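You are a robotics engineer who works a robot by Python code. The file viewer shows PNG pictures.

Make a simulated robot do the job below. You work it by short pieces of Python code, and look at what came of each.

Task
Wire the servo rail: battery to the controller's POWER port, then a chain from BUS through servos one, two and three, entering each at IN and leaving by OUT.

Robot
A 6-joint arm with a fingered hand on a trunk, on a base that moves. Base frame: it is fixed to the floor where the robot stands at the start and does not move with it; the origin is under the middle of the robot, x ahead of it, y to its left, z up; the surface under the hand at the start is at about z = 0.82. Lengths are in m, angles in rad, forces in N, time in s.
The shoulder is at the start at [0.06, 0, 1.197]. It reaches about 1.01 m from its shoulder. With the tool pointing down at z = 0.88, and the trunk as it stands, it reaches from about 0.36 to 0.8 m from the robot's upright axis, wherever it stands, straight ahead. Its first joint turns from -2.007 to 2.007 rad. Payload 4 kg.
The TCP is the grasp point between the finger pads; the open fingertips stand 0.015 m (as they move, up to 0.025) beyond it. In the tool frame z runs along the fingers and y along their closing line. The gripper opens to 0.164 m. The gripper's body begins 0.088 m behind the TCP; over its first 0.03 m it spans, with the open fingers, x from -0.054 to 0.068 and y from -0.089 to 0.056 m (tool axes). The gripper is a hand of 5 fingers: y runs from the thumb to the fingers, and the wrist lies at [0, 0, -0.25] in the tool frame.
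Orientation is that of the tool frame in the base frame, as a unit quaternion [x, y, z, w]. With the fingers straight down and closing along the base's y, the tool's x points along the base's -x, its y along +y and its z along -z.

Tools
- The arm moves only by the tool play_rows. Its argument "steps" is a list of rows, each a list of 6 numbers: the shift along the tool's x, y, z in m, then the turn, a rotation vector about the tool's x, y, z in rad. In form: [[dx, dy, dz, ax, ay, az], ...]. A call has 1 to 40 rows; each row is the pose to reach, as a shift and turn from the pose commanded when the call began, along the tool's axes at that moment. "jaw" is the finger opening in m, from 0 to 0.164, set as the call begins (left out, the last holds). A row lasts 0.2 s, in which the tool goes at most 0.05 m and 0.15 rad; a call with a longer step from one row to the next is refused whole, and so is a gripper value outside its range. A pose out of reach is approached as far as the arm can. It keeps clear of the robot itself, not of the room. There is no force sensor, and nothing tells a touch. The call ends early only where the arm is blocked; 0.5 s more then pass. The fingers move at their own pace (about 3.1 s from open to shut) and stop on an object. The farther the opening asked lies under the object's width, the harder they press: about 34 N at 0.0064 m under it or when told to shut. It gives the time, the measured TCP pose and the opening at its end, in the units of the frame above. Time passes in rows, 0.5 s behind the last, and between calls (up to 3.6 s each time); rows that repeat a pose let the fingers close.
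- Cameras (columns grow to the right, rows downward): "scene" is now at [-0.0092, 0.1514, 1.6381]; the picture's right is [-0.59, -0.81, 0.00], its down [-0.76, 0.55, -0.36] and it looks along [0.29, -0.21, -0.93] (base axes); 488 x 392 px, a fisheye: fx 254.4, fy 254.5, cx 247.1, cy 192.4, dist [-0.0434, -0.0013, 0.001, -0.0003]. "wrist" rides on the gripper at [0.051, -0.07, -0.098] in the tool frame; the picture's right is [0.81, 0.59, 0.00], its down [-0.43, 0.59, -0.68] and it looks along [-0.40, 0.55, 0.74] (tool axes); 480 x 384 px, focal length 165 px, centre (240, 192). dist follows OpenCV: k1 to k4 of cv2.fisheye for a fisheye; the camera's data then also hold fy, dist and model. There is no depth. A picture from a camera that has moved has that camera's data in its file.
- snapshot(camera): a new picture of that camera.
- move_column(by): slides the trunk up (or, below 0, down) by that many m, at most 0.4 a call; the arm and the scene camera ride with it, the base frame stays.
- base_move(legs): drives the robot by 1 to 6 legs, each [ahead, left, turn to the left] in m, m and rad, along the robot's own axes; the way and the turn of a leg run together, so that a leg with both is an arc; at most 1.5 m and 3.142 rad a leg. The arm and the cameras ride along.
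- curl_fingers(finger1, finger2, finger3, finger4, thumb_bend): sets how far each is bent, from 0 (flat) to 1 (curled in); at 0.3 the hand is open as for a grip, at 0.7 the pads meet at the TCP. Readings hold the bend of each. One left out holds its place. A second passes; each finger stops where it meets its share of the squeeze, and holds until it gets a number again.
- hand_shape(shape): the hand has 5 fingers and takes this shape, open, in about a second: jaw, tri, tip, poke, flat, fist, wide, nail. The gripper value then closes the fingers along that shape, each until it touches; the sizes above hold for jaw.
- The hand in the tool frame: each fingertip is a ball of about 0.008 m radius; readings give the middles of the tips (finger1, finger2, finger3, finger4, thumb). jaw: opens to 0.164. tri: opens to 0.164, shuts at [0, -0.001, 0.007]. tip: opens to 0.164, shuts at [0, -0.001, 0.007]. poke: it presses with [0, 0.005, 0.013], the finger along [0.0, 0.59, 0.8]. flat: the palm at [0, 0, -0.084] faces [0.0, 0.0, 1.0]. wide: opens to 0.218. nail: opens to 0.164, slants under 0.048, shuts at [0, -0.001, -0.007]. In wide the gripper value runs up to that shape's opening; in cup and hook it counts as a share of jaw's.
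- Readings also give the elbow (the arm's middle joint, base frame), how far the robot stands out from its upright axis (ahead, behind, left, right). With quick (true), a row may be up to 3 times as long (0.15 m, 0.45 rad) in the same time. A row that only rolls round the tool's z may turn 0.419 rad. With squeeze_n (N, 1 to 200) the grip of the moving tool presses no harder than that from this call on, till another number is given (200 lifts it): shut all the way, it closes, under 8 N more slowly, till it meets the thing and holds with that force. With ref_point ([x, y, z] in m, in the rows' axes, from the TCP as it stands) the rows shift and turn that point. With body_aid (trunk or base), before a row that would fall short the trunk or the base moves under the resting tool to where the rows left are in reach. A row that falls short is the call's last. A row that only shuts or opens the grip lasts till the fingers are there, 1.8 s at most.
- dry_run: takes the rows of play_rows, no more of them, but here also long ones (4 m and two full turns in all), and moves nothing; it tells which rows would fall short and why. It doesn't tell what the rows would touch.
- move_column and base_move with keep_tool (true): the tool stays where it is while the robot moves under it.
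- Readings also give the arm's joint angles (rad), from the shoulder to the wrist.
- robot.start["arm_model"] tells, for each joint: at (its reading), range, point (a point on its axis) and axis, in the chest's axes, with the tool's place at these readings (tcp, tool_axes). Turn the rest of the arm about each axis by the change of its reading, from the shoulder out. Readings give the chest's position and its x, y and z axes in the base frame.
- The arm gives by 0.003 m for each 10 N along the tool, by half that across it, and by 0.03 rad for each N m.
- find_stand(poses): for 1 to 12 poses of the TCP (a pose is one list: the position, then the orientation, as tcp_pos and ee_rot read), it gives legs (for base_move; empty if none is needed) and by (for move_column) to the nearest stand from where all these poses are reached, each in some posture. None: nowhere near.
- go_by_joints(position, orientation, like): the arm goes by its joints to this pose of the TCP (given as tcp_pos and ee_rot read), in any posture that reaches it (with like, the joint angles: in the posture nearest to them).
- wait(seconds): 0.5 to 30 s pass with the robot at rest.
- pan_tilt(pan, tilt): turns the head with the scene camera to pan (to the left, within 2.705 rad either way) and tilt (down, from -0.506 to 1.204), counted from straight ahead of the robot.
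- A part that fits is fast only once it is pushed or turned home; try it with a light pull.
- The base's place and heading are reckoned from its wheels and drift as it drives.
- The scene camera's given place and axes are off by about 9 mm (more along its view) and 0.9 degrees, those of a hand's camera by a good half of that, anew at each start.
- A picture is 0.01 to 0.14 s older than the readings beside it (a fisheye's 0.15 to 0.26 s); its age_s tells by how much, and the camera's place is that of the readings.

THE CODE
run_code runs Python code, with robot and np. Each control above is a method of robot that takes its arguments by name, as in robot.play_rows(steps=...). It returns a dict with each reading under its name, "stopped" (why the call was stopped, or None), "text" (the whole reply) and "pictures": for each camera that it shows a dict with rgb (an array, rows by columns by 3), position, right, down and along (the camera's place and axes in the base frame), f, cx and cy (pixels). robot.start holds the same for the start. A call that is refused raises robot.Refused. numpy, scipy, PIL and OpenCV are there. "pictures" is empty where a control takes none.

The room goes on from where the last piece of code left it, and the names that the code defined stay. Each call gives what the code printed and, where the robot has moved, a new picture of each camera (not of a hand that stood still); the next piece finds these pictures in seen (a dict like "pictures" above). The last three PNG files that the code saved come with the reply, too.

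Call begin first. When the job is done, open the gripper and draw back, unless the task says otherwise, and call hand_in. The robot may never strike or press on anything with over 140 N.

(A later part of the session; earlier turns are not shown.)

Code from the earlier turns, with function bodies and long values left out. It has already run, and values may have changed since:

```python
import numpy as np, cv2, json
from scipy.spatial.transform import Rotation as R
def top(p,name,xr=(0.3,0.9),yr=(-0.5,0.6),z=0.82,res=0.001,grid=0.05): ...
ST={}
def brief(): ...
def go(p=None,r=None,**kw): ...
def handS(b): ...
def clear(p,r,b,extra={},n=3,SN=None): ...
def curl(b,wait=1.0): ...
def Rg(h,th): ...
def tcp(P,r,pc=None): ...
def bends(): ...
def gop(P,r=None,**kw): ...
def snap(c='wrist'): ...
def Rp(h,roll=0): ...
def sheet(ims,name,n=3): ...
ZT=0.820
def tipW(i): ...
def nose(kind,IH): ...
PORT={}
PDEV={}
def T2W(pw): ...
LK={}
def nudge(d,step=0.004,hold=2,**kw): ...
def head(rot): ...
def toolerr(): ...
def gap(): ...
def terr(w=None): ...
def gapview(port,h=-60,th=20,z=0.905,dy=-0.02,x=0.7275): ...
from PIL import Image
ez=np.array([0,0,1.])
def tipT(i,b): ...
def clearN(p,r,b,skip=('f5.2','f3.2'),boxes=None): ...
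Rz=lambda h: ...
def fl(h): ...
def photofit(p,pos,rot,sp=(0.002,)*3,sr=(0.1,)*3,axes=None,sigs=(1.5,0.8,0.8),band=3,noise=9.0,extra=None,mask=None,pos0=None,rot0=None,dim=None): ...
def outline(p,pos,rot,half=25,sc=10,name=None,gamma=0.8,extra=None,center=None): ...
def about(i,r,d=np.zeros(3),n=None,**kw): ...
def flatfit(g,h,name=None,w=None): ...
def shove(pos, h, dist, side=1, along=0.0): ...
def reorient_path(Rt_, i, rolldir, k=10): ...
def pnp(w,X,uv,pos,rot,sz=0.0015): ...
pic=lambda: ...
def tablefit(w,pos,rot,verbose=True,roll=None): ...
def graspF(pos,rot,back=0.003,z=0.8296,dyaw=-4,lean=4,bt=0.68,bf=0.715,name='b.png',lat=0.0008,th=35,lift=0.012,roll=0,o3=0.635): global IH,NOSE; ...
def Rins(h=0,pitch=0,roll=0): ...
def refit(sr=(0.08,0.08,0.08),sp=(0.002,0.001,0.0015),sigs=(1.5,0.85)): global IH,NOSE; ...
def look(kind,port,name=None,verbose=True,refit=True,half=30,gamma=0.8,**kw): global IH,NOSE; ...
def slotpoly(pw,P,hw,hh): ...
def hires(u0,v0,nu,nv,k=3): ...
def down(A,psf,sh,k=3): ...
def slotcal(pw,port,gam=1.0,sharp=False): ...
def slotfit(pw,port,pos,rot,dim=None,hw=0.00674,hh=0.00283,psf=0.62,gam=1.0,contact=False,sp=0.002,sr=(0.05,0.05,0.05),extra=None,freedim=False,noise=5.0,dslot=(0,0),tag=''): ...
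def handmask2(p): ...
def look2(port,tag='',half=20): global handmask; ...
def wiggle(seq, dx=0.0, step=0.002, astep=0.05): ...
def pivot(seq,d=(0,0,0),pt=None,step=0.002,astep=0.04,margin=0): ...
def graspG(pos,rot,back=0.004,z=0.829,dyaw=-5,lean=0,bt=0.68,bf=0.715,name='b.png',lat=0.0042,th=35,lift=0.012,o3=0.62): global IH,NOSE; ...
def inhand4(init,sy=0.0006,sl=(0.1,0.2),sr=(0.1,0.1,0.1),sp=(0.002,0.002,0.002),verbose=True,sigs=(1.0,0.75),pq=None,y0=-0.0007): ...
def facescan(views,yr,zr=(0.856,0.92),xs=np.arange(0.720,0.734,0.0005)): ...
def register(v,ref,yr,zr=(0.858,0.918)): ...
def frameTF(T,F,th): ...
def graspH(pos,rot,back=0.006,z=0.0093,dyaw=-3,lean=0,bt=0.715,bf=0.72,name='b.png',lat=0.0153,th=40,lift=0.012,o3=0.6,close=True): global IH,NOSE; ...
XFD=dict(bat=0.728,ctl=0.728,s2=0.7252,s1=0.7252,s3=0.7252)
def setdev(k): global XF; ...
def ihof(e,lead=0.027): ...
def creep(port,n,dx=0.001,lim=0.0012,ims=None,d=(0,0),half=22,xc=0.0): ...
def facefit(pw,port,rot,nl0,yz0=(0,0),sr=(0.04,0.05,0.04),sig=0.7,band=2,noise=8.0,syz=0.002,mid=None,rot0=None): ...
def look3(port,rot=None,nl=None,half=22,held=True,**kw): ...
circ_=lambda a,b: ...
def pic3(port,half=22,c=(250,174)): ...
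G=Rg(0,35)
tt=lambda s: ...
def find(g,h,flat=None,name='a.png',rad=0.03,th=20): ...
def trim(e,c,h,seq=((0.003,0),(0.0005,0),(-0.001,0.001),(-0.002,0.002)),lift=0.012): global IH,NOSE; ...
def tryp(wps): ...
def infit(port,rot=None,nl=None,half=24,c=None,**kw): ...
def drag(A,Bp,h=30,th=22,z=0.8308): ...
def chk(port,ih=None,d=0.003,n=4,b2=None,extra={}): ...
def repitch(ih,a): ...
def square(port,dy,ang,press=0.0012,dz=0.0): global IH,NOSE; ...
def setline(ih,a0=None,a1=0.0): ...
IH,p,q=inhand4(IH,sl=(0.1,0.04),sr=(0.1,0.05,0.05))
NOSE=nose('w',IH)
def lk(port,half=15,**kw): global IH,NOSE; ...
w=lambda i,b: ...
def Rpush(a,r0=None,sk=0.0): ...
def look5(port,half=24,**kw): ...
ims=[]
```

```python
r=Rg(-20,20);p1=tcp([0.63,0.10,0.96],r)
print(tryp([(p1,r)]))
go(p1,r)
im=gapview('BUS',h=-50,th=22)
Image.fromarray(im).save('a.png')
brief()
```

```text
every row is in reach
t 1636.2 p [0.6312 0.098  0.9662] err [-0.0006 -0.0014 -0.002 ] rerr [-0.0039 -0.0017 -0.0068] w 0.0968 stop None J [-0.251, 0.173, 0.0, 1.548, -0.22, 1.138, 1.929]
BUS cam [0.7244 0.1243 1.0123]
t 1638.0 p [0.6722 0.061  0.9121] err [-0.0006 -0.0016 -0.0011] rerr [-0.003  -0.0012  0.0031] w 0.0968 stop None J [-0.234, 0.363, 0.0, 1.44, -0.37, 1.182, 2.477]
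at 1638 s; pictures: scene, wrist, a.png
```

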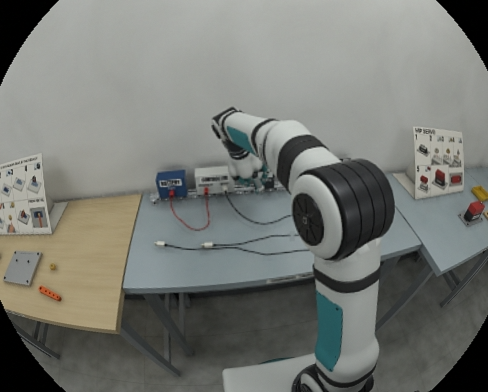

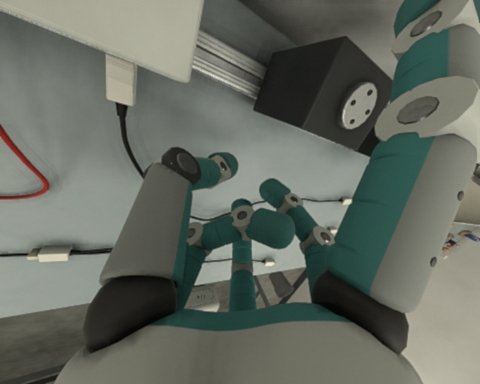

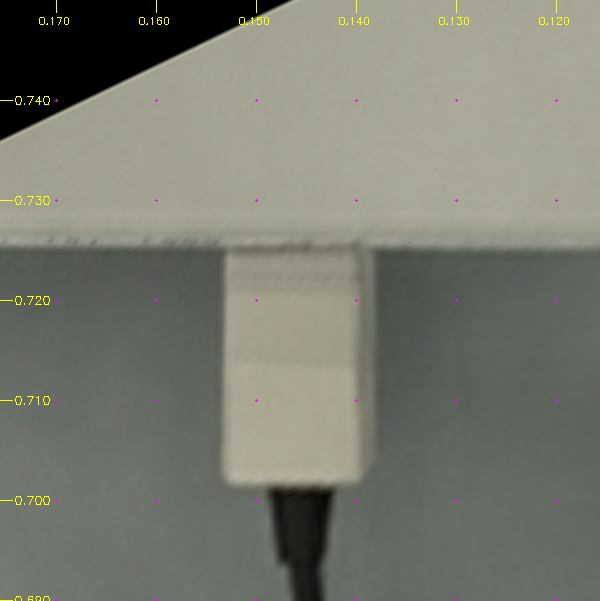

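```python
gop([0.62,0.05,0.97],ST['cR'],quiet=True)
r=Rg(-90,20)
print(tryp([(tcp([0.56,-0.15,0.96],r),r)]))
gop([0.56,-0.15,0.96],r,hold=3)
w=snap();top(w,'a.png',xr=(0.38,0.76),yr=(-0.48,0.1),res=0.0006);print(w['position'])
```

```text
every row is in reach
t 1642.3 p [ 0.5581 -0.1531  0.967 ] err [-0.0019 -0.0012 -0.0012] rerr [-0.0051  0.0009  0.003 ] w 0.0968 stop None J [0.136, 0.155, 0.0, 1.571, -0.354, 1.375, 2.751]
[ 0.6364 -0.1428  1.0685]
at 1642 s; pictures: scene, wrist, a.png
```

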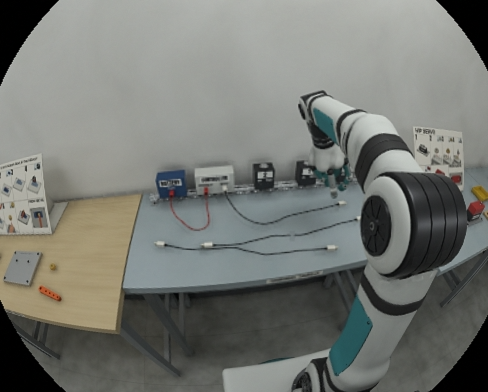

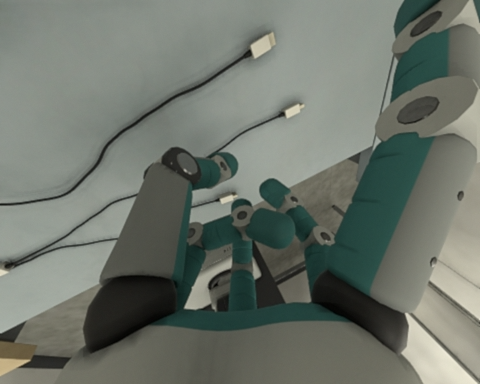

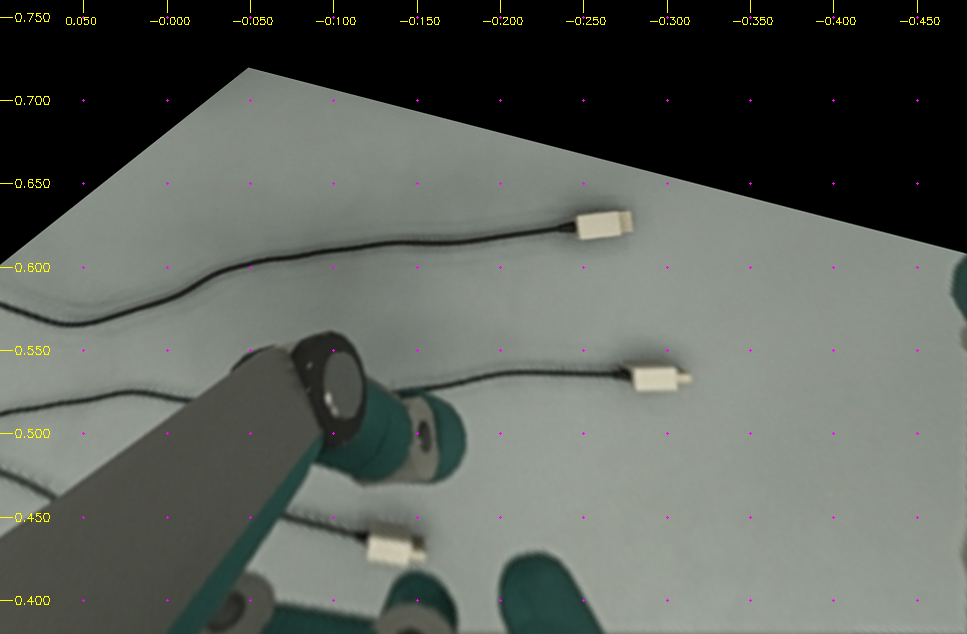

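```python
print([ (j['range']) for j in robot.start['arm_model']['joints']] if 'joints' in robot.start['arm_model'] else robot.start['arm_model'].keys())
gop([0.62,-0.24,0.90],Rg(-85,20),quiet=True)
pos,rot=find([0.625,-0.257],-85)
brief()
```

```text
dict_keys(['at', 'range', 'point', 'axis', 'slides', 'tcp', 'tool_axes'])
[(0.287, True), (0.287, True), (0.288, True), (0.471, False), (0.472, False), (0.472, False)]
flat [ 0.6276 -0.2531  0.8277] -81.6
t 1645.9 p [ 0.6237 -0.2445  0.8618] err [-0.002  -0.0017 -0.0024] rerr [ 0.0018  0.0029 -0.0001] w 0.0963 stop None J [0.281, 0.424, 0.0, 1.47, -0.356, 1.145, 2.59]
at 1646 s; pictures: scene, wrist, a.png
```

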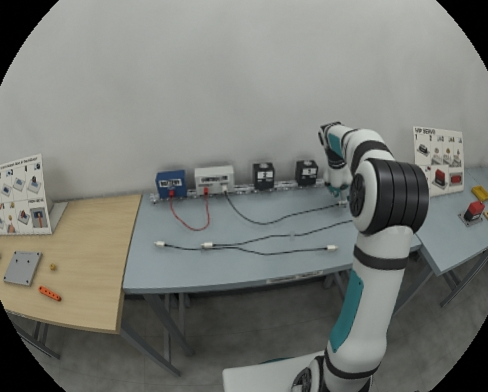

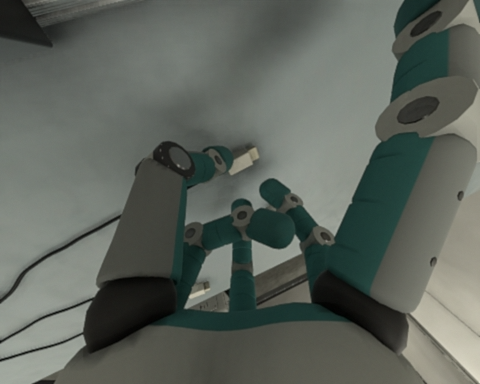

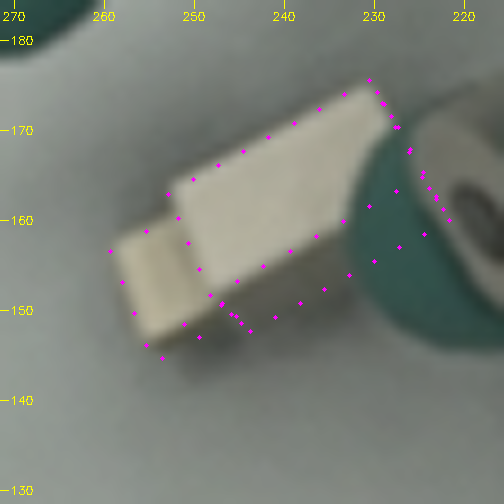

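```python
def chk(port,ih=None,d=0.003,n=4,b2=None,extra={},roll=90):
    ih=IH if ih is None else ih;r=Rp(0,roll)*ih[1].inv();P=PORT[port].copy();P[0]=XFD[PDEV[port]];P[2]=0.869;b=list(BH)
    if b2 is not None: b[1]=b2
    S,N=handS(b);m=[i for i in range(len(N)) if N[i] not in('f5.2','f3.2')]
    return [(float(x[0]),x[1],x[2]) for x in clear(tcp(P+[d,0,0],r,nose('w',ih)),r,None,SN=(S[m],[N[i] for i in m]),n=n,extra=extra)]
BH=[0.09,0.62,0.64,1.0,0.71]
def mkih(e,tips=(-0.008,-0.001,0.003)):
    M=(np.array([-0.0126,0.0154,0.0122])+np.array([0.0005,-0.004,0.0019]))/2;rot=G.inv()*R.from_euler('xyz',e,degrees=True);return (M-rot.apply(tips),rot)
for e in [(25,15,13),(25,5,13),(30,10,10),(20,10,10),(15,10,6),(25,20,13)]:
    ih=mkih(e);print(e,chk('1IN',ih,roll=0),Rp(0,0).inv().as_quat()*0 if 0 else (ih[1].inv().apply([0,0,1])).round(2))
print(robot.start['arm_model']['range'])
```

```text
(25, 15, 13) [(4.1, 's1', 'f2.2'), (17.1, 's2', 'f1.1'), (30.0, 'wall', 'f1.2'), (39.4, 'table', 'f5.1')] [ 0.75 -0.39 -0.53]
(25, 5, 13) [(1.2, 's1', 'f2.2'), (16.7, 'wall', 'f1.2'), (18.2, 's2', 'f1.0'), (39.1, 'rail', 'f2.2')] [ 0.63 -0.44 -0.64]
(30, 10, 10) [(2.0, 's1', 'f2.2'), (10.0, 's2', 'f1.1'), (26.0, 'wall', 'f1.2'), (37.0, 'table', 'f5.1')] [ 0.7  -0.44 -0.56]
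(20, 10, 10) [(2.0, 's1', 'f2.2'), (21.5, 's2', 'f1.1'), (26.0, 'wall', 'f1.2'), (40.0, 'rail', 'f2.2')] [ 0.7  -0.34 -0.63]
(15, 10, 6) [(1.4, 's1', 'f2.2'), (24.0, 's2', 'f1.2'), (30.2, 'wall', 'f1.2'), (39.1, 'rail', 'f2.2')] [ 0.7  -0.24 -0.67]
(25, 20, 13) [(5.7, 's1', 'f2.2'), (16.4, 's2', 'f1.1'), (36.7, 'table', 'f4.0'), (37.4, 'wall', 'f1.2')] [ 0.81 -0.36 -0.47]
[[-1.95477, 1.95477], [-0.31416, 2.70526], [0.0, 0.0], [0.03491, 2.56563], [-2.86234, 2.86234], [-1.41372, 1.41372], [-3.00197, 3.00197]]
at 1646 s; pictures: none, as the robot has not moved
```

```python
for e in [(25,15,13),(25,5,10)]:
    ih=mkih(e,(-0.009,-0.001,0.003))
    for b2 in (0.0,0.1,0.2,0.3,0.4,0.5,0.62,0.65,0.8,0.9,1.0): print(e,b2,chk('1IN',ih,roll=0,b2=b2,n=2),'|',chk('1IN',ih,roll=90,b2=b2,n=2))
```

```text
(25, 15, 13) 0.0 [(17.1, 's2', 'f1.1'), (31.0, 'wall', 'f1.2')] | [(-8.1, 'rail', 'f2.2'), (6.3, 'table', 'f2.2')]
(25, 15, 13) 0.1 [(17.1, 's2', 'f1.1'), (31.0, 'wall', 'f1.2')] | [(-9.3, 'rail', 'f2.2'), (7.7, 'table', 'f2.2')]
(25, 15, 13) 0.2 [(17.1, 's2', 'f1.1'), (21.7, 's1', 'f2.2')] | [(-10.4, 'rail', 'f2.2'), (9.0, 'table', 'f2.2')]
(25, 15, 13) 0.3 [(10.9, 's1', 'f2.2'), (17.1, 's2', 'f1.1')] | [(-11.6, 'rail', 'f2.2'), (10.4, 'table', 'f2.2')]
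(25, 15, 13) 0.4 [(-5.7, 's1', 'f2.2'), (17.1, 's2', 'f1.1')] | [(-3.7, 'rail', 'f2.2'), (4.4, 's1', 'f2.2')]
(25, 15, 13) 0.5 [(-4.4, 's1', 'f2.2'), (17.1, 's2', 'f1.1')] | [(-4.4, 's1', 'f2.2'), (6.6, 'rail', 'f2.2')]
(25, 15, 13) 0.62 [(5.1, 's1', 'f2.2'), (17.1, 's2', 'f1.1')] | [(5.1, 's1', 'f2.2'), (13.6, 'table', 'f3.0')]
(25, 15, 13) 0.65 [(6.9, 's1', 'f2.2'), (17.1, 's2', 'f1.1')] | [(6.9, 's1', 'f2.2'), (13.6, 'table', 'f3.0')]
(25, 15, 13) 0.8 [(17.1, 's2', 'f1.1'), (27.2, 's1', 'f2.1')] | [(13.6, 'table', 'f3.0'), (16.4, 's1', 'f1.2')]
(25, 15, 13) 0.9 [(17.1, 's2', 'f1.1'), (31.0, 'wall', 'f1.2')] | [(13.6, 'table', 'f3.0'), (16.4, 's1', 'f1.2')]
(25, 15, 13) 1.0 [(17.1, 's2', 'f1.1'), (31.0, 'wall', 'f1.2')] | [(13.6, 'table', 'f3.0'), (16.4, 's1', 'f1.2')]
(25, 5, 10) 0.0 [(16.3, 's2', 'f1.1'), (20.6, 'wall', 'f1.2')] | [(-20.9, 'rail', 'f2.2'), (6.1, 'table', 'f2.2')]
(25, 5, 10) 0.1 [(16.3, 's2', 'f1.1'), (20.6, 'wall', 'f1.2')] | [(-19.7, 'rail', 'f2.2'), (7.3, 'table', 'f2.2')]
(25, 5, 10) 0.2 [(14.0, 's1', 'f2.2'), (16.3, 's2', 'f1.1')] | [(-18.4, 'rail', 'f2.2'), (8.6, 'table', 'f2.2')]
(25, 5, 10) 0.3 [(3.2, 's1', 'f2.2'), (16.3, 's2', 'f1.1')] | [(-17.2, 'rail', 'f2.2'), (9.8, 'table', 'f2.2')]
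(25, 5, 10) 0.4 [(-11.8, 's1', 'f2.2'), (16.3, 's2', 'f1.1')] | [(-8.7, 'rail', 'f2.2'), (-1.7, 's1', 'f2.2')]
(25, 5, 10) 0.5 [(-11.1, 's1', 'f2.2'), (16.3, 's2', 'f1.1')] | [(-11.1, 's1', 'f2.2'), (1.5, 'rail', 'f2.2')]
(25, 5, 10) 0.62 [(1.6, 's1', 'f2.2'), (16.3, 's2', 'f1.1')] | [(1.6, 's1', 'f2.2'), (15.4, 'table', 'f3.0')]
(25, 5, 10) 0.65 [(4.2, 's1', 'f2.2'), (16.3, 's2', 'f1.1')] | [(4.2, 's1', 'f2.2'), (15.4, 'table', 'f3.0')]
(25, 5, 10) 0.8 [(16.3, 's2', 'f1.1'), (20.6, 'wall', 'f1.2')] | [(14.3, 's1', 'f1.2'), (15.4, 'table', 'f3.0')]
(25, 5, 10) 0.9 [(16.3, 's2', 'f1.1'), (20.6, 'wall', 'f1.2')] | [(14.3, 's1', 'f1.2'), (15.4, 'table', 'f3.0')]
(25, 5, 10) 1.0 [(16.3, 's2', 'f1.1'), (20.6, 'wall', 'f1.2')] | [(14.3, 's1', 'f1.2'), (15.4, 'table', 'f3.0')]
at 1646 s; pictures: none, as the robot has not moved
```

```python
graspH(pos,rot,back=0.0075,z=0.0095,dyaw=-2,lean=1,th=38)
brief()
```

```text
clear [(np.float64(-26.1), 's1', 'cam'), (np.float64(-11.6), 's3', 'f1.2')]
Traceback (most recent call last):
  File "code195", line 15, in graspH
    g([0,0,0.018]+0.001*l,hold=1,step=0.008);e1=terr()
    ~^^^^^^^^^^^^^^^^^^^^^^^^^^^^^^^^^^^^^^^
  File "code195", line 14, in <lambda>
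    g=lambda d,**k:go(tcp(P+d,r,T),r,quiet=True,**k)
                   ~~^^^^^^^^^^^^^^^^^^^^^^^^^^^^^^^
  File "code4", line 48, in go
    return path([(ST['cp'] if p is None else p,ST['cR'] if r is None else r)],**kw)
  File "code23", line 5, in path
    if c[0]<margin: raise RuntimeError('clearance %s'%(c,))
                    ^^^^^^^^^^^^^^^^^^^^^^^^^^^^^^^^^^^^^^^
RuntimeError: clearance (np.float64(-12.6), 's3', 'f1.2')
at 1648 s; pictures: scene, wrist
```

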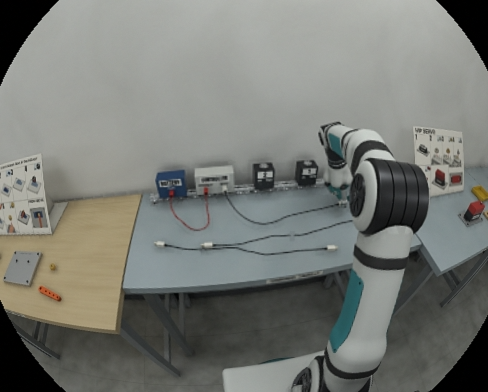

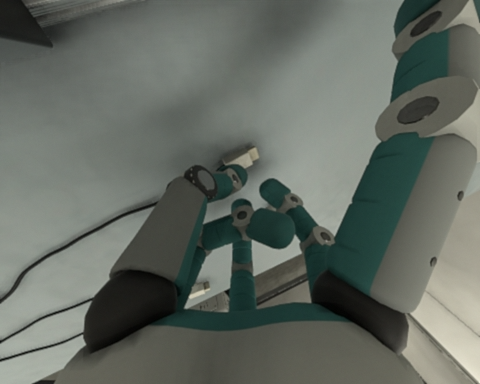

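```python
curl([None,None,None,None,0.62],0)
def pickclear(x,y,h,th=38,lean=1,dyaw=-2,b=None,extra={}):
    f,l=fl(h);T=np.array([0,-0.0056,0.0053]);F=tipT(2,0.635);r=R.from_rotvec(-f*np.radians(lean))*Rz(h+dyaw)*frameTF(T,F,th);P=np.array([x,y,ZT+0.0095])-0.0075*f+0.0153*l
    c=[c for c in clear(tcp(P,r,T),r,b or [0.09,0.61,0.6,1,0.715],n=6,extra=extra) if c[1]!='table'][0];return (float(c[0]),c[1],c[2])
for x in (0.628,0.61,0.595,0.58):
    print(x,[(h,pickclear(x,-0.25,h)) for h in (-82,-60,-45,-30,-10)])
```

```text
0.628 [(-82, (-26.2, 's1', 'cam')), (-60, (8.2, 's1', 'cam')), (-45, (20.5, 's1', 'f1.1')), (-30, (6.5, 's1', 'f1.2')), (-10, (21.5, 's1', 'f1.2'))]
0.61 [(-82, (-9.1, 's1', 'cam')), (-60, (20.6, 's3', 'f1.2')), (-45, (31.0, 's1', 'f1.2')), (-30, (19.8, 's1', 'f1.2')), (-10, (39.5, 's1', 'f1.2'))]
0.595 [(-82, (5.9, 's1', 'cam')), (-60, (29.1, 's3', 'f1.2')), (-45, (40.0, 's1', 'f1.2')), (-30, (33.7, 's1', 'f1.2')), (-10, (54.5, 's1', 'f1.2'))]
0.58 [(-82, (20.9, 's1', 'cam')), (-60, (40.8, 's3', 'f1.2')), (-45, (50.4, 's1', 'f1.2')), (-30, (48.1, 's1', 'f1.2')), (-10, (69.5, 's1', 'f1.2'))]
at 1649 s; pictures: scene, wrist
```

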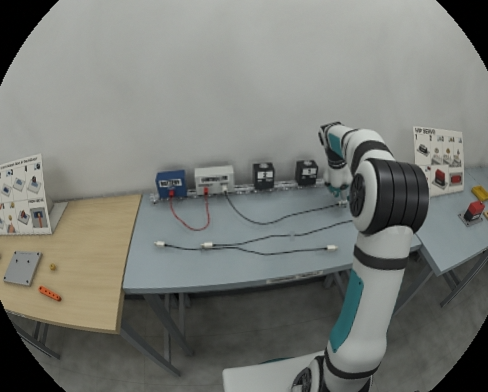

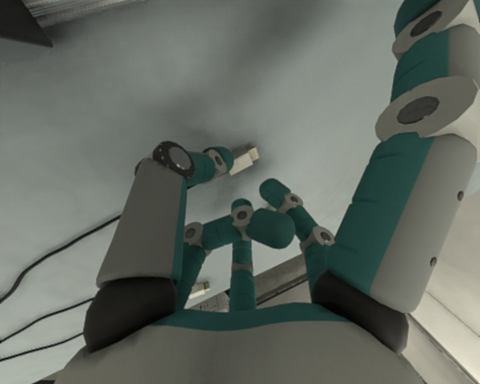

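```python
nudge([-0.02,0,0.05],step=0.02,hold=0)
gop([0.61,-0.23,0.905],Rg(0,22),quiet=True)
drag([0.642,-0.227],[[0.600,-0.224]],h=10)
gop([0.58,-0.235,0.89],Rg(-30,20),quiet=True,hold=3)
w=snap();top(w,'a.png',xr=(0.52,0.70),yr=(-0.34,-0.16),res=0.0003,z=0.827,grid=0.02)
```

```text
Traceback (most recent call last):
  File "code277", line 3, in <module>
    drag([0.642,-0.227],[[0.600,-0.224]],h=10)
    ~~~~^^^^^^^^^^^^^^^^^^^^^^^^^^^^^^^^^^^^^^
  File "code241", line 3, in drag
    go(tcp([*A,z+0.02],r,t3),r,quiet=True,hold=2);e=terr()
    ~~^^^^^^^^^^^^^^^^^^^^^^^^^^^^^^^^^^^^^^^^^^^
  File "code4", line 48, in go
    return path([(ST['cp'] if p is None else p,ST['cR'] if r is None else r)],**kw)
  File "code23", line 5, in path
    if c[0]<margin: raise RuntimeError('clearance %s'%(c,))
                    ^^^^^^^^^^^^^^^^^^^^^^^^^^^^^^^^^^^^^^^
RuntimeError: clearance (np.float64(3.0), 's1', 'f1.2')
at 1654 s; pictures: scene, wrist
```

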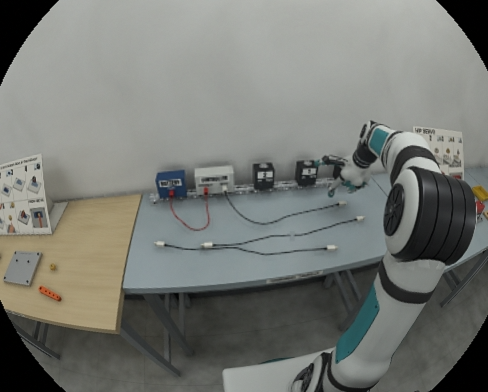

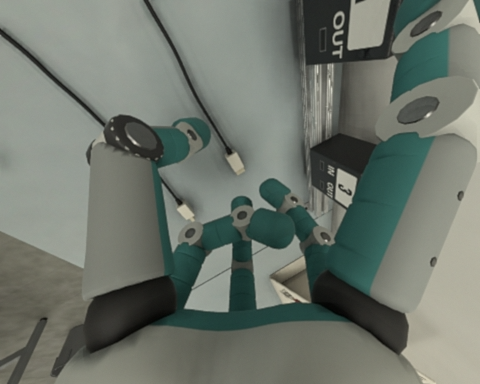

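```python
t3=tipT(2,0.62)
for h in (-20,0,10,30,40,50,60):
    r=R.from_rotvec(np.radians(8)*fl(h)[0])*Rg(h,22);p_=tcp([0.642,-0.227,0.8308],r,t3)
    print(h,[(float(c[0]),c[1],c[2]) for c in clearN(p_,r,bends())[:3]],tryp([(p_+[0,0,0.05],r),(p_,r)])[:40])
```

```text
-20 [(-14.7, 's1', 'f1.2'), (14.4, 'table', 'f2.2'), (40.3, 'rail', 'f1.2')] every row is in reach
0 [(-12.7, 's1', 'f1.2'), (14.4, 'table', 'f2.2'), (40.4, 'rail', 'f1.2')] every row is in reach
10 [(3.0, 's1', 'f1.2'), (14.4, 'table', 'f2.2'), (44.1, 'rail', 'f1.2')] every row is in reach
30 [(14.4, 'table', 'f2.2'), (40.7, 's1', 'f1.2'), (51.6, 'rail', 'f2.1')] every row is in reach
40 [(14.4, 'table', 'f2.2'), (46.4, 's1', 'f2.0'), (53.6, 'rail', 'f2.1')] every row is in reach
50 [(14.4, 'table', 'f2.2'), (43.8, 's1', 'f2.0'), (56.6, 'rail', 'f2.1')] every row is in reach
60 [(14.4, 'table', 'f2.2'), (43.0, 's1', 'f2.0'), (51.2, 's3', 'palm')] would fall short: row 9, 10 (row 9: join
at 1654 s; pictures: scene, wrist
```

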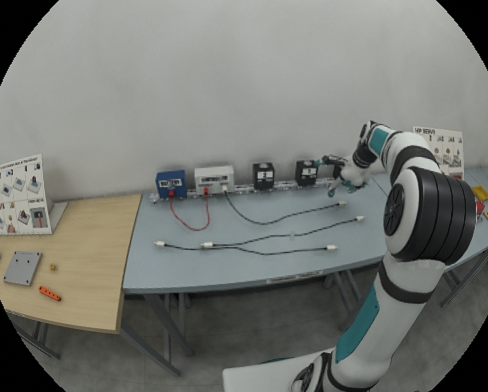

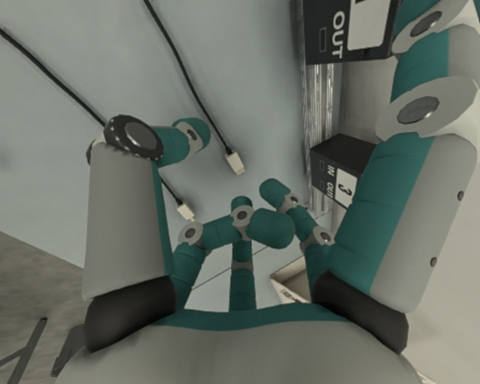

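```python
gop([0.615,-0.22,0.90],Rg(30,22),quiet=True)
drag([0.640,-0.220],[[0.598,-0.217]],h=30)
gop([0.58,-0.235,0.89],Rg(-10,20),quiet=True,hold=3)
w=snap();top(w,'a.png',xr=(0.52,0.70),yr=(-0.34,-0.16),res=0.0003,z=0.827,grid=0.02)
```

```text
[ 0.6393 -0.2175  0.8316]
[ 0.5995 -0.216   0.8329]
at 1663 s; pictures: scene, wrist, a.png
```

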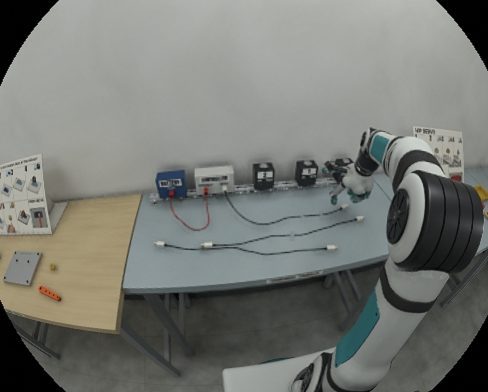

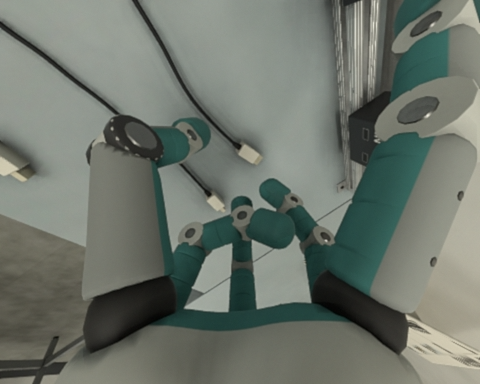

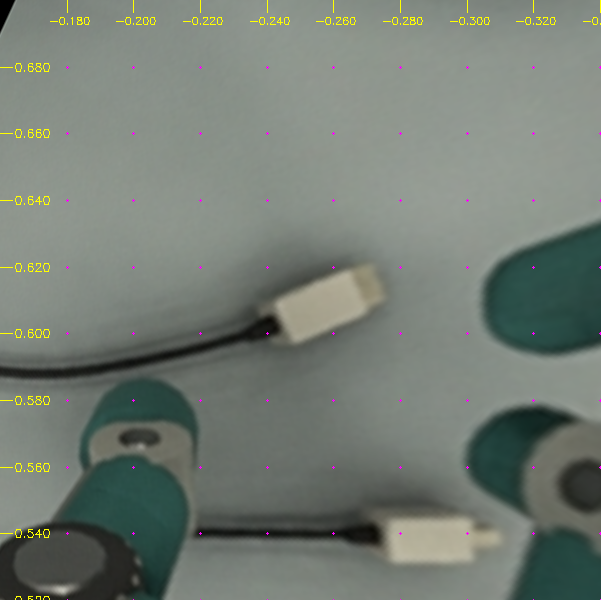

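```python
pos,rot=find([0.608,-0.254],-67)
print(pickclear(pos[0],pos[1],head(rot)))
```

```text
[(0.268, True), (0.269, True), (0.269, True), (0.425, False), (0.425, False), (0.425, False)]
flat [ 0.6077 -0.2526  0.8274] -65.5
(11.7, 's3', 'f1.2')
at 1666 s; pictures: scene, wrist, a.png
```

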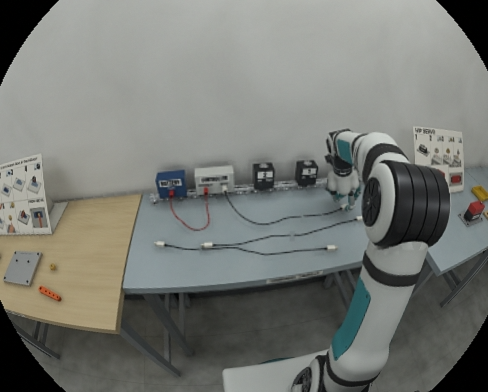

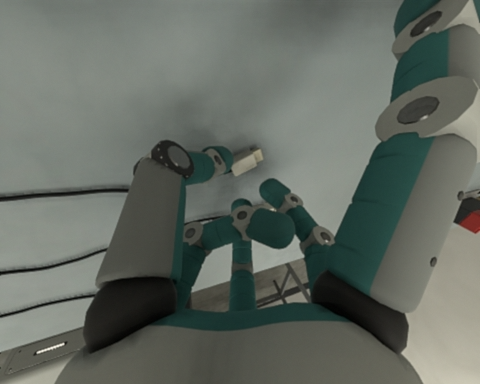

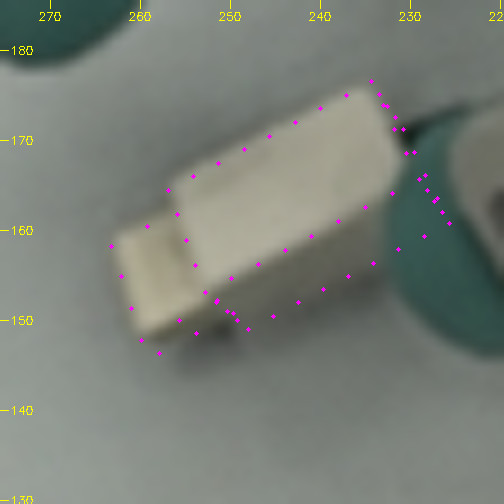

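```python
BR={'Br':([0.531,-0.31,0.82],[0.546,-0.268,0.833])}
f,l=fl(head(rot));T=np.array([0,-0.0056,0.0053]);F=tipT(2,0.635);r=R.from_rotvec(-f*np.radians(1))*Rz(head(rot)-2)*frameTF(T,F,38);P=np.r_[pos[:2],ZT+0.0095]-0.0075*f+0.0153*l
print(clear(tcp(P,r,T),r,[0.09,0.61,0.6,1,0.715],n=4,extra=BR), clearN(tcp(P,r,T),r,[0.09,0.61,0.6,1,0.715]))
```

```text
[(np.float64(2.2), 'table', 'f5.2'), (np.float64(11.7), 's3', 'f1.2'), (np.float64(18.5), 's1', 'cam'), (np.float64(24.0), 'Br', 'f3.1')] [(np.float64(9.6), 'table', 'f5.1'), (np.float64(11.7), 's3', 'f1.2'), (np.float64(18.5), 's1', 'cam'), (np.float64(32.3), 'rail', 'f1.2')]
at 1666 s; pictures: none, as the robot has not moved
```

```python
graspH(pos,rot,back=0.0075,z=0.0095,dyaw=-2,lean=1,th=38)
brief()
```

```text
clear [(np.float64(9.1), 'table', 'f5.1'), (np.float64(9.5), 's3', 'f1.2')]
track err [-1.5246 -1.59   -0.3251] [-2.7232 -2.8177 -1.8048]
err [ 1.0014 -0.1163  0.2049] tips [-7.1 17.3  8.7] [ -7.7 -15.7  10.8] [0.09, 0.62, 0.6, 1.0, 0.69] 33.1
corr tips [-7.2 18.4  8.9] [ -7.7 -16.2  11.2] [0.09, 0.62, 0.6, 1.0, 0.68] 34.7
plug moved [ 0.9592 -1.5257 -0.519 ]
tips [-6.5 10.3 16.3] [-5.8 -0.  10.5] [0.09, 0.62, 0.65, 1.0, 0.7] 11.9
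closed [ 0.6171 -0.2516  0.8263] [  5.2   1.2 -88.5]
in hand: tips in plug [-17.   -0.9   4. ] line [10.  35.6] rpy [20.5 12.4 -2.8] nose [ 38.2  -5.3 -11.1] rms 9.6 gap 10.4
in hand: tips in plug [-25.   -1.    0.9] line [ 3.3 42.4] rpy [11.4 19.  -5.1] nose [ 44.9  -8.4 -15.2] rms 10.6 gap 10.4
[0.09, 0.62, 0.67, 1.0, 0.75] [-9.   5.8 10.1  0.1  3.5  5.6]
t 1676.9 p [ 0.6152 -0.2396  0.8474] err [-0.0008 -0.0019 -0.0015] rerr [-0.003  -0.002   0.0008] w 0.1026 stop None J [0.175, 0.314, 0.0, 1.77, -0.794, 0.904, 2.546]
at 1677 s; pictures: scene, wrist, b.png
```

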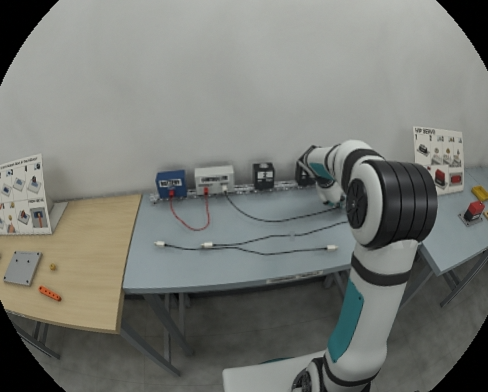

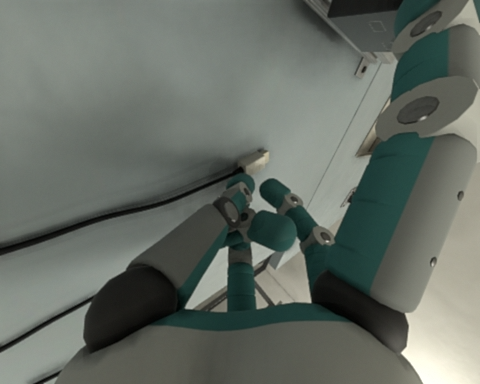

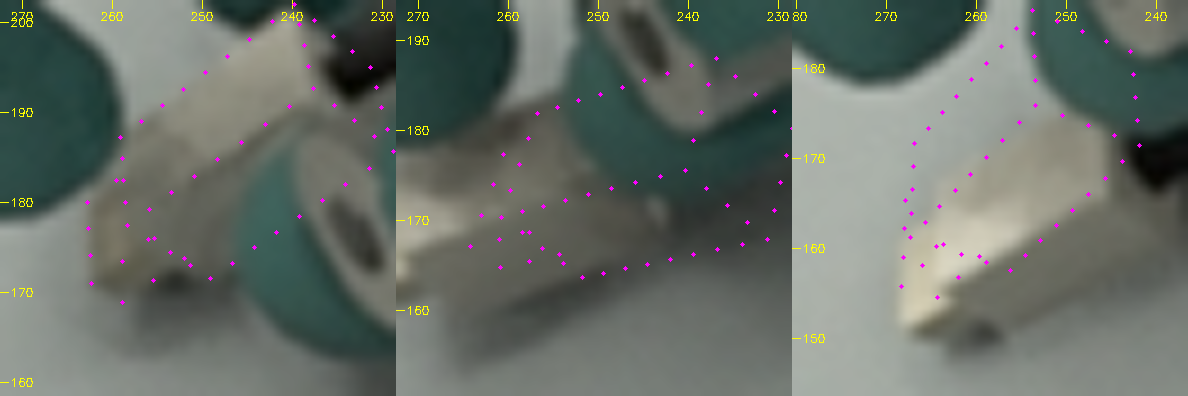

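```python
nudge([0,0,0.015],step=0.008)
curl([None,None,0.6,None,0.62],0.5)
gop([0.605,-0.24,0.875],Rg(-60,20),quiet=True,hold=3)
w=snap();top(w,'a.png',xr=(0.56,0.68),yr=(-0.31,-0.19),res=0.0002,z=0.827,grid=0.02)
```

```text
at 1681 s; pictures: scene, wrist, a.png
```

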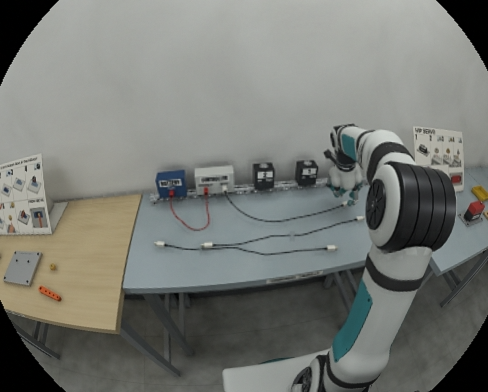

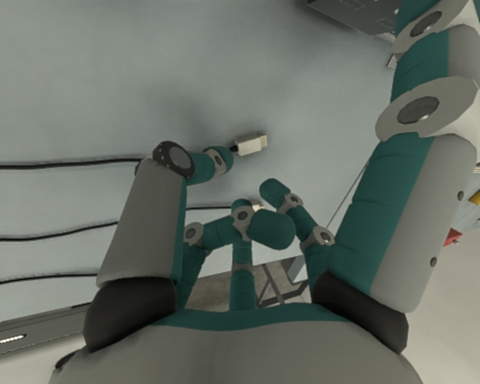

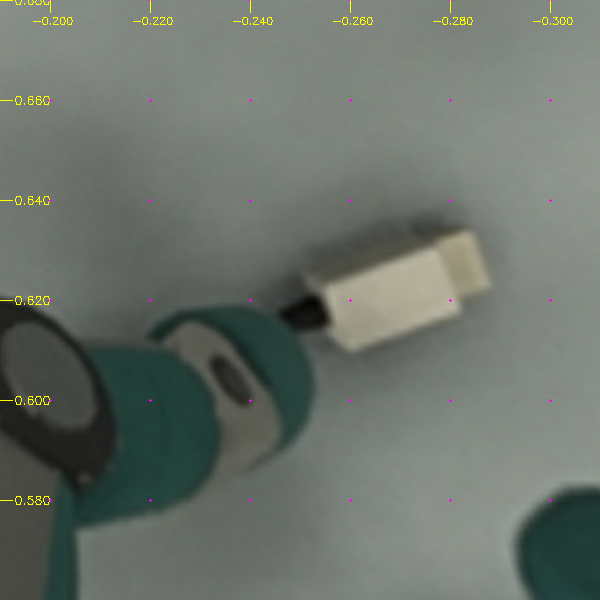

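```python
gop([0.605,-0.23,0.90],Rg(30,22),quiet=True)
drag([0.632,-0.236],[[0.600,-0.230],[0.580,-0.222]],h=30)
gop([0.57,-0.235,0.885],Rg(-30,20),quiet=True,hold=3)
w=snap();top(w,'a.png',xr=(0.52,0.70),yr=(-0.34,-0.16),res=0.0003,z=0.827,grid=0.02)
```

```text
[ 0.6347 -0.2364  0.8303]
[ 0.5807 -0.222   0.8296]
at 1694 s; pictures: scene, wrist, a.png
```

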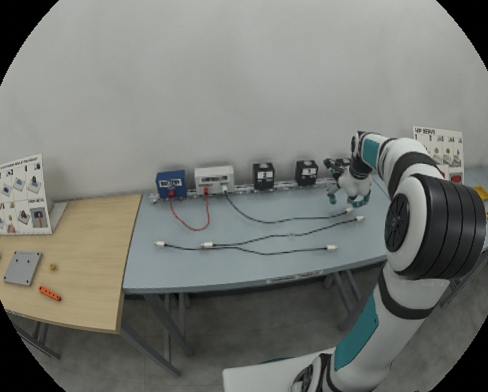

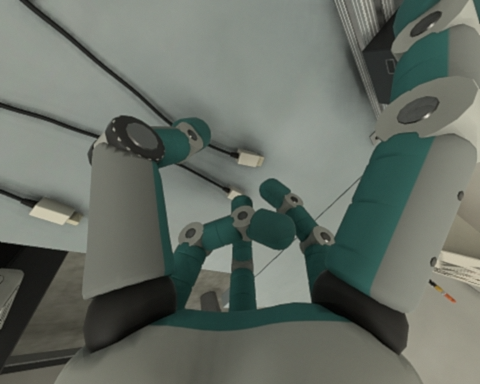

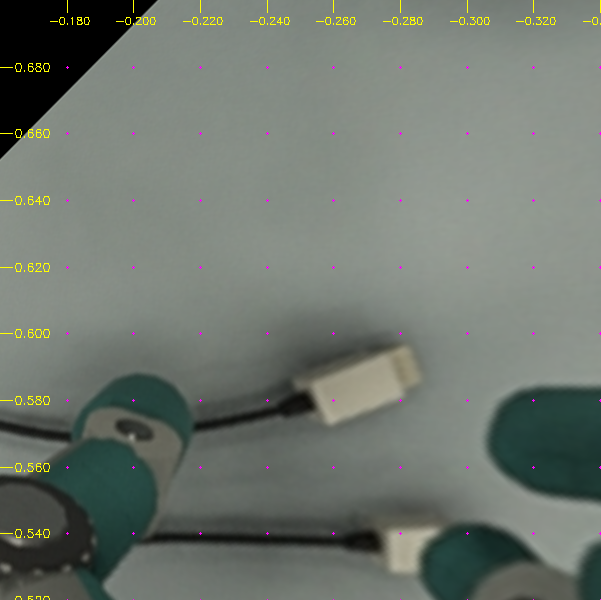

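```python
def graspH(pos,rot,back=0.007,z=0.0103,dyaw=-2,lean=1,bt=0.715,bf=0.72,name='b.png',lat=0.0153,th=38,lift=0.012,o3=0.6,close=True):
    global IH,NOSE
    h=head(rot);f,l=fl(h)
    curl([None,None,o3,None,None],0);curl([None,None,None,None,bt],0.5)
    T=np.array([0,-0.0056,0.0053]);F=tipT(2,0.635)
    r=R.from_rotvec(-f*np.radians(lean))*Rz(h+dyaw)*frameTF(T,F,th);P=np.r_[pos[:2],ZT+z]-back*f+lat*l
    print('clear',clearN(tcp(P,r,T),r,bends())[:2])
    tt=lambda:[(np.array([f,l,ez])@(tipW(i)-np.r_[pos[:2],ZT])*1000).round(1) for i in (4,2)]+[ST['r']['bend'],gap(),(np.array(ST['r']['fingertips'][4])*1000).round(1)]
    g=lambda d,**k:go(tcp(P+d,r,T),r,quiet=True,**k)
    g([0,0,0.018]+0.001*l,hold=1,step=0.008);e1=terr();print('free',*tt())
    g([0,0,0.0045]+0.001*l-e1,hold=2,margin=-3,step=0.004);e2=terr()
    e=0.4*e1+0.6*e2;print('track err',e1*1000,e2*1000)
    g(-e+0.0005*l,hold=2,margin=-5,step=0.003)
    w0=snap();e3=terr(w0)-e+0.0005*l;print('err',e3*1000,'tips',*tt())
    for k in range(3):
        if ST['r']['bend'][4]>0.705 and ST['r']['fingertips'][4][1]>-0.0072: break
        nudge([0,0,0.0012]+0.0005*l,margin=-5);curl([None,None,None,None,bt],0.5);w0=snap();print('raised',*tt())
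    p0,r0,_=photofit(w0,pos,Rp(h,0),sp=(0.003,0.003,0.0005),sr=(0.02,0.02,0.06),sigs=(1.5,0.85));ims=[outline(w0,p0,r0,22,9)];print('plug moved',np.array([f,l,ez])@(p0-pos)*1000)
    LK.update(p0=p0,r0=r0,gims=ims)
    if close and ST['r']['bend'][4]>0.705: closeH(bf,lift,name)
    else: sheet(ims,name,3)
def closeH(bf=0.72,lift=0.012,name='b.png'):
    global IH,NOSE
    p0,r0,ims=LK['p0'],LK['r0'],LK['gims'];f,l=fl(head(r0))
    curl([None,None,bf,None,None],1.0);print('tips',*[(np.array([f,l,ez])@(tipW(i)-np.r_[p0[:2],ZT])*1000).round(1) for i in (4,2)],ST['r']['bend'],gap())
    w1=snap();m_=(tipW(2)+tipW(4))/2;p1,r1,inf=photofit(w1,p0+l*((m_-p0)@l),r0,sp=(0.002,0.002,0.0008),sr=(0.06,0.04,0.1),sigs=(1.3,0.8));ims.append(outline(w1,p1,r1,22,9));print('closed',p1,r1.as_euler('xyz',degrees=True).round(1))
    tp_,tr=T2W(w1);IH=(tr.inv().apply(p1-tp_),tr.inv()*r1)
    if lift and gap()>20:
        go(ST['cp']+[0,0,lift],step=0.004,margin=-5,hold=2,quiet=True)
        IH,p,q=inhand4(IH,sr=(0.15,0.06,0.1));IH,p,q=inhand4(IH,sr=(0.15,0.06,0.1),pq=(p,q));ims.append(outline(q,*IH,22,9));NOSE=nose('w',IH);print(ST['r']['bend'],(q['tips'][[2,4]].ravel()*1000).round(1))
    sheet(ims,name,3)
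pos,rot=find([0.583,-0.265],-69)
BR={'Br':([0.530,-0.31,0.82],[0.545,-0.268,0.833])}
print(pickclear(pos[0],pos[1],head(rot),extra=BR))
```

```text
[(0.257, True), (0.257, True), (0.257, True), (0.435, False), (0.436, False), (0.436, False)]
flat [ 0.5868 -0.263   0.828 ] -67.7
(7.4, 'Br', 'f3.2')
at 1697 s; pictures: scene, wrist, a.png
```

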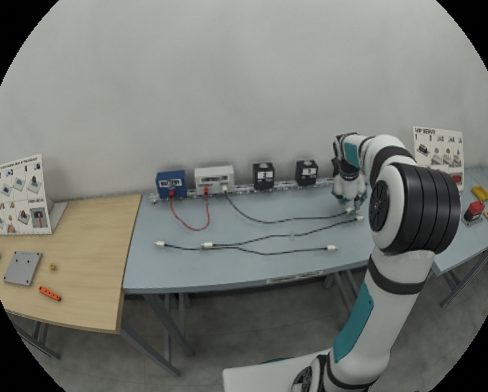

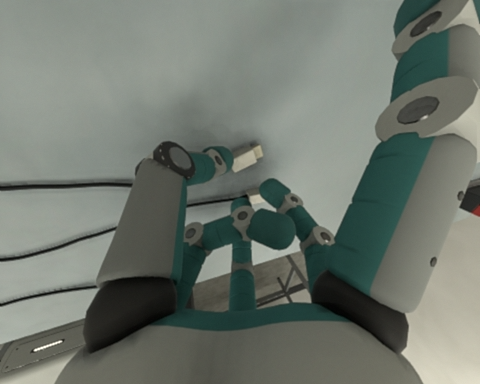

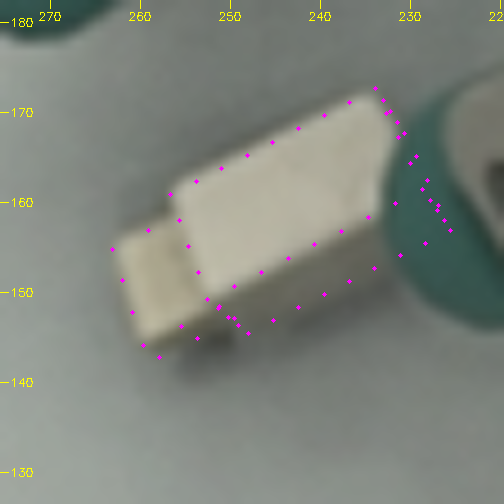

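```python
graspH(pos,rot,back=0.007,z=0.0103)
brief()
```

```text
clear [(np.float64(9.5), 'table', 'f5.1'), (np.float64(22.5), 's3', 'f1.2')]
free [-6.2 15.9 25.5] [ -8.6 -17.9  26.2] [0.09, 0.62, 0.6, 1.0, 0.71] 33.8 [-0.3 -6.4  6.4]
track err [-1.3623 -0.7152 -1.9995] [-1.1102 -2.5327 -1.0364]
err [-0.0527  0.4389 -0.0057] tips [-6.6 16.5 11.2] [ -8.9 -17.2  10.1] [0.09, 0.62, 0.6, 1.0, 0.71] 33.7 [ 0.4 -5.8  5.1]
plug moved [-1.0338 -0.058  -1.0361]
tips [-5.7 18.3 11. ] [-1.8 -6.1  9.9] [0.09, 0.62, 0.63, 1.0, 0.7] 24.7
closed [ 0.594  -0.2619  0.8256] [ -2.2   0.3 -58.1]
in hand: tips in plug [-10.3  -0.7   4.9] line [-1.4  4.2] rpy [13.4  4.5 -0.8] nose [32.3 -4.2 -8.4] rms 4.9 gap 24.9
in hand: tips in plug [-10.6  -0.4   5.1] line [-1.8  4.3] rpy [13.3  4.9 -1.2] nose [32.6 -4.6 -8.9] rms 4.9 gap 24.9
[0.09, 0.62, 0.62, 1.0, 0.7] [-11.4  14.6  12.1   0.3  -6.5   6.1]
t 1705.5 p [ 0.5937 -0.2511  0.8483] err [-0.0016 -0.0021 -0.0016] rerr [ 0.0026 -0.0003  0.0049] w 0.0993 stop None J [0.202, 0.278, 0.0, 1.812, -0.792, 0.904, 2.555]
at 1706 s; pictures: scene, wrist, b.png
```

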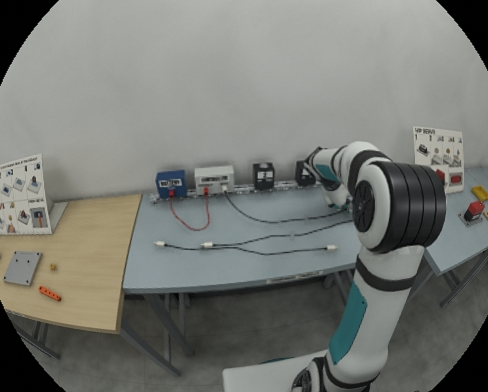

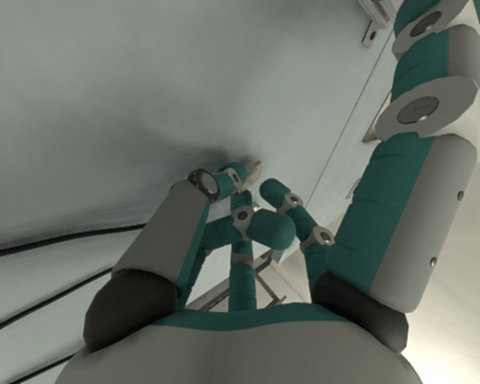

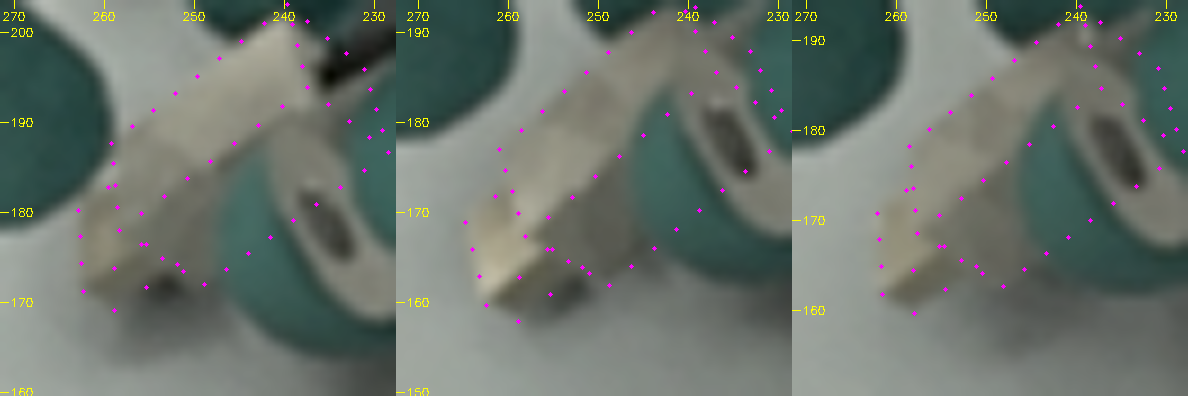

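```python
c=(tipW(2)+tipW(4))/2;h=head(ST['R']*IH[1]);print(c,h)
trim((13.5,7,-1),c,h,seq=((0.003,0),(0.0005,0.0005),(-0.001,0.001),(-0.002,0.0015)))
```

```text
[ 0.5883 -0.2564  0.8398] -64.55836640112975
clear [(np.float64(7.0), 'table', 'f5.1'), (np.float64(22.1), 's3', 'f1.2')]
in hand: tips in plug [-10.3  -0.6   5.2] line [-1.9  3.9] rpy [13.7  4.7 -1.3] nose [32.3 -4.5 -8.9] rms 4.9 gap 24.9
   tips z 0.8329 0.8347 [-11.4  14.6  12.1   0.3  -6.5   6.1]
in hand: tips in plug [-10.4  -0.6   5.1] line [-2.1  4. ] rpy [13.6  5.3 -1.4] nose [32.3 -4.5 -9. ] rms 6.9 gap 24.9
   tips z 0.8305 0.8323 [-11.4  14.6  12.1   0.3  -6.5   6.1]
in hand: tips in plug [-10.7  -0.5   5. ] line [-2.4  5.2] rpy [12.4  5.9 -1.4] nose [32.5 -4.8 -9.4] rms 7.0 gap 24.9
   tips z 0.8295 0.8313 [-11.4  14.6  12.1   0.3  -6.5   6.1]
in hand: tips in plug [-10.2  -0.7   4.1] line [-0.8  5.8] rpy [11.9  6.7  0.5] nose [32.  -3.8 -8.8] rms 7.3 gap 24.9
   tips z 0.8291 0.8309 [-11.4  14.6  12.1   0.3  -6.5   6.1]
in hand: tips in plug [-10.3  -0.7   4.7] line [-1.9  3.6] rpy [14.   5.4 -1.1] nose [32.3 -4.3 -8.8] rms 4.9 gap 24.9
[-11.4  14.6  12.1   0.3  -6.5   6.1]
at 1711 s; pictures: scene, wrist, a.png
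```

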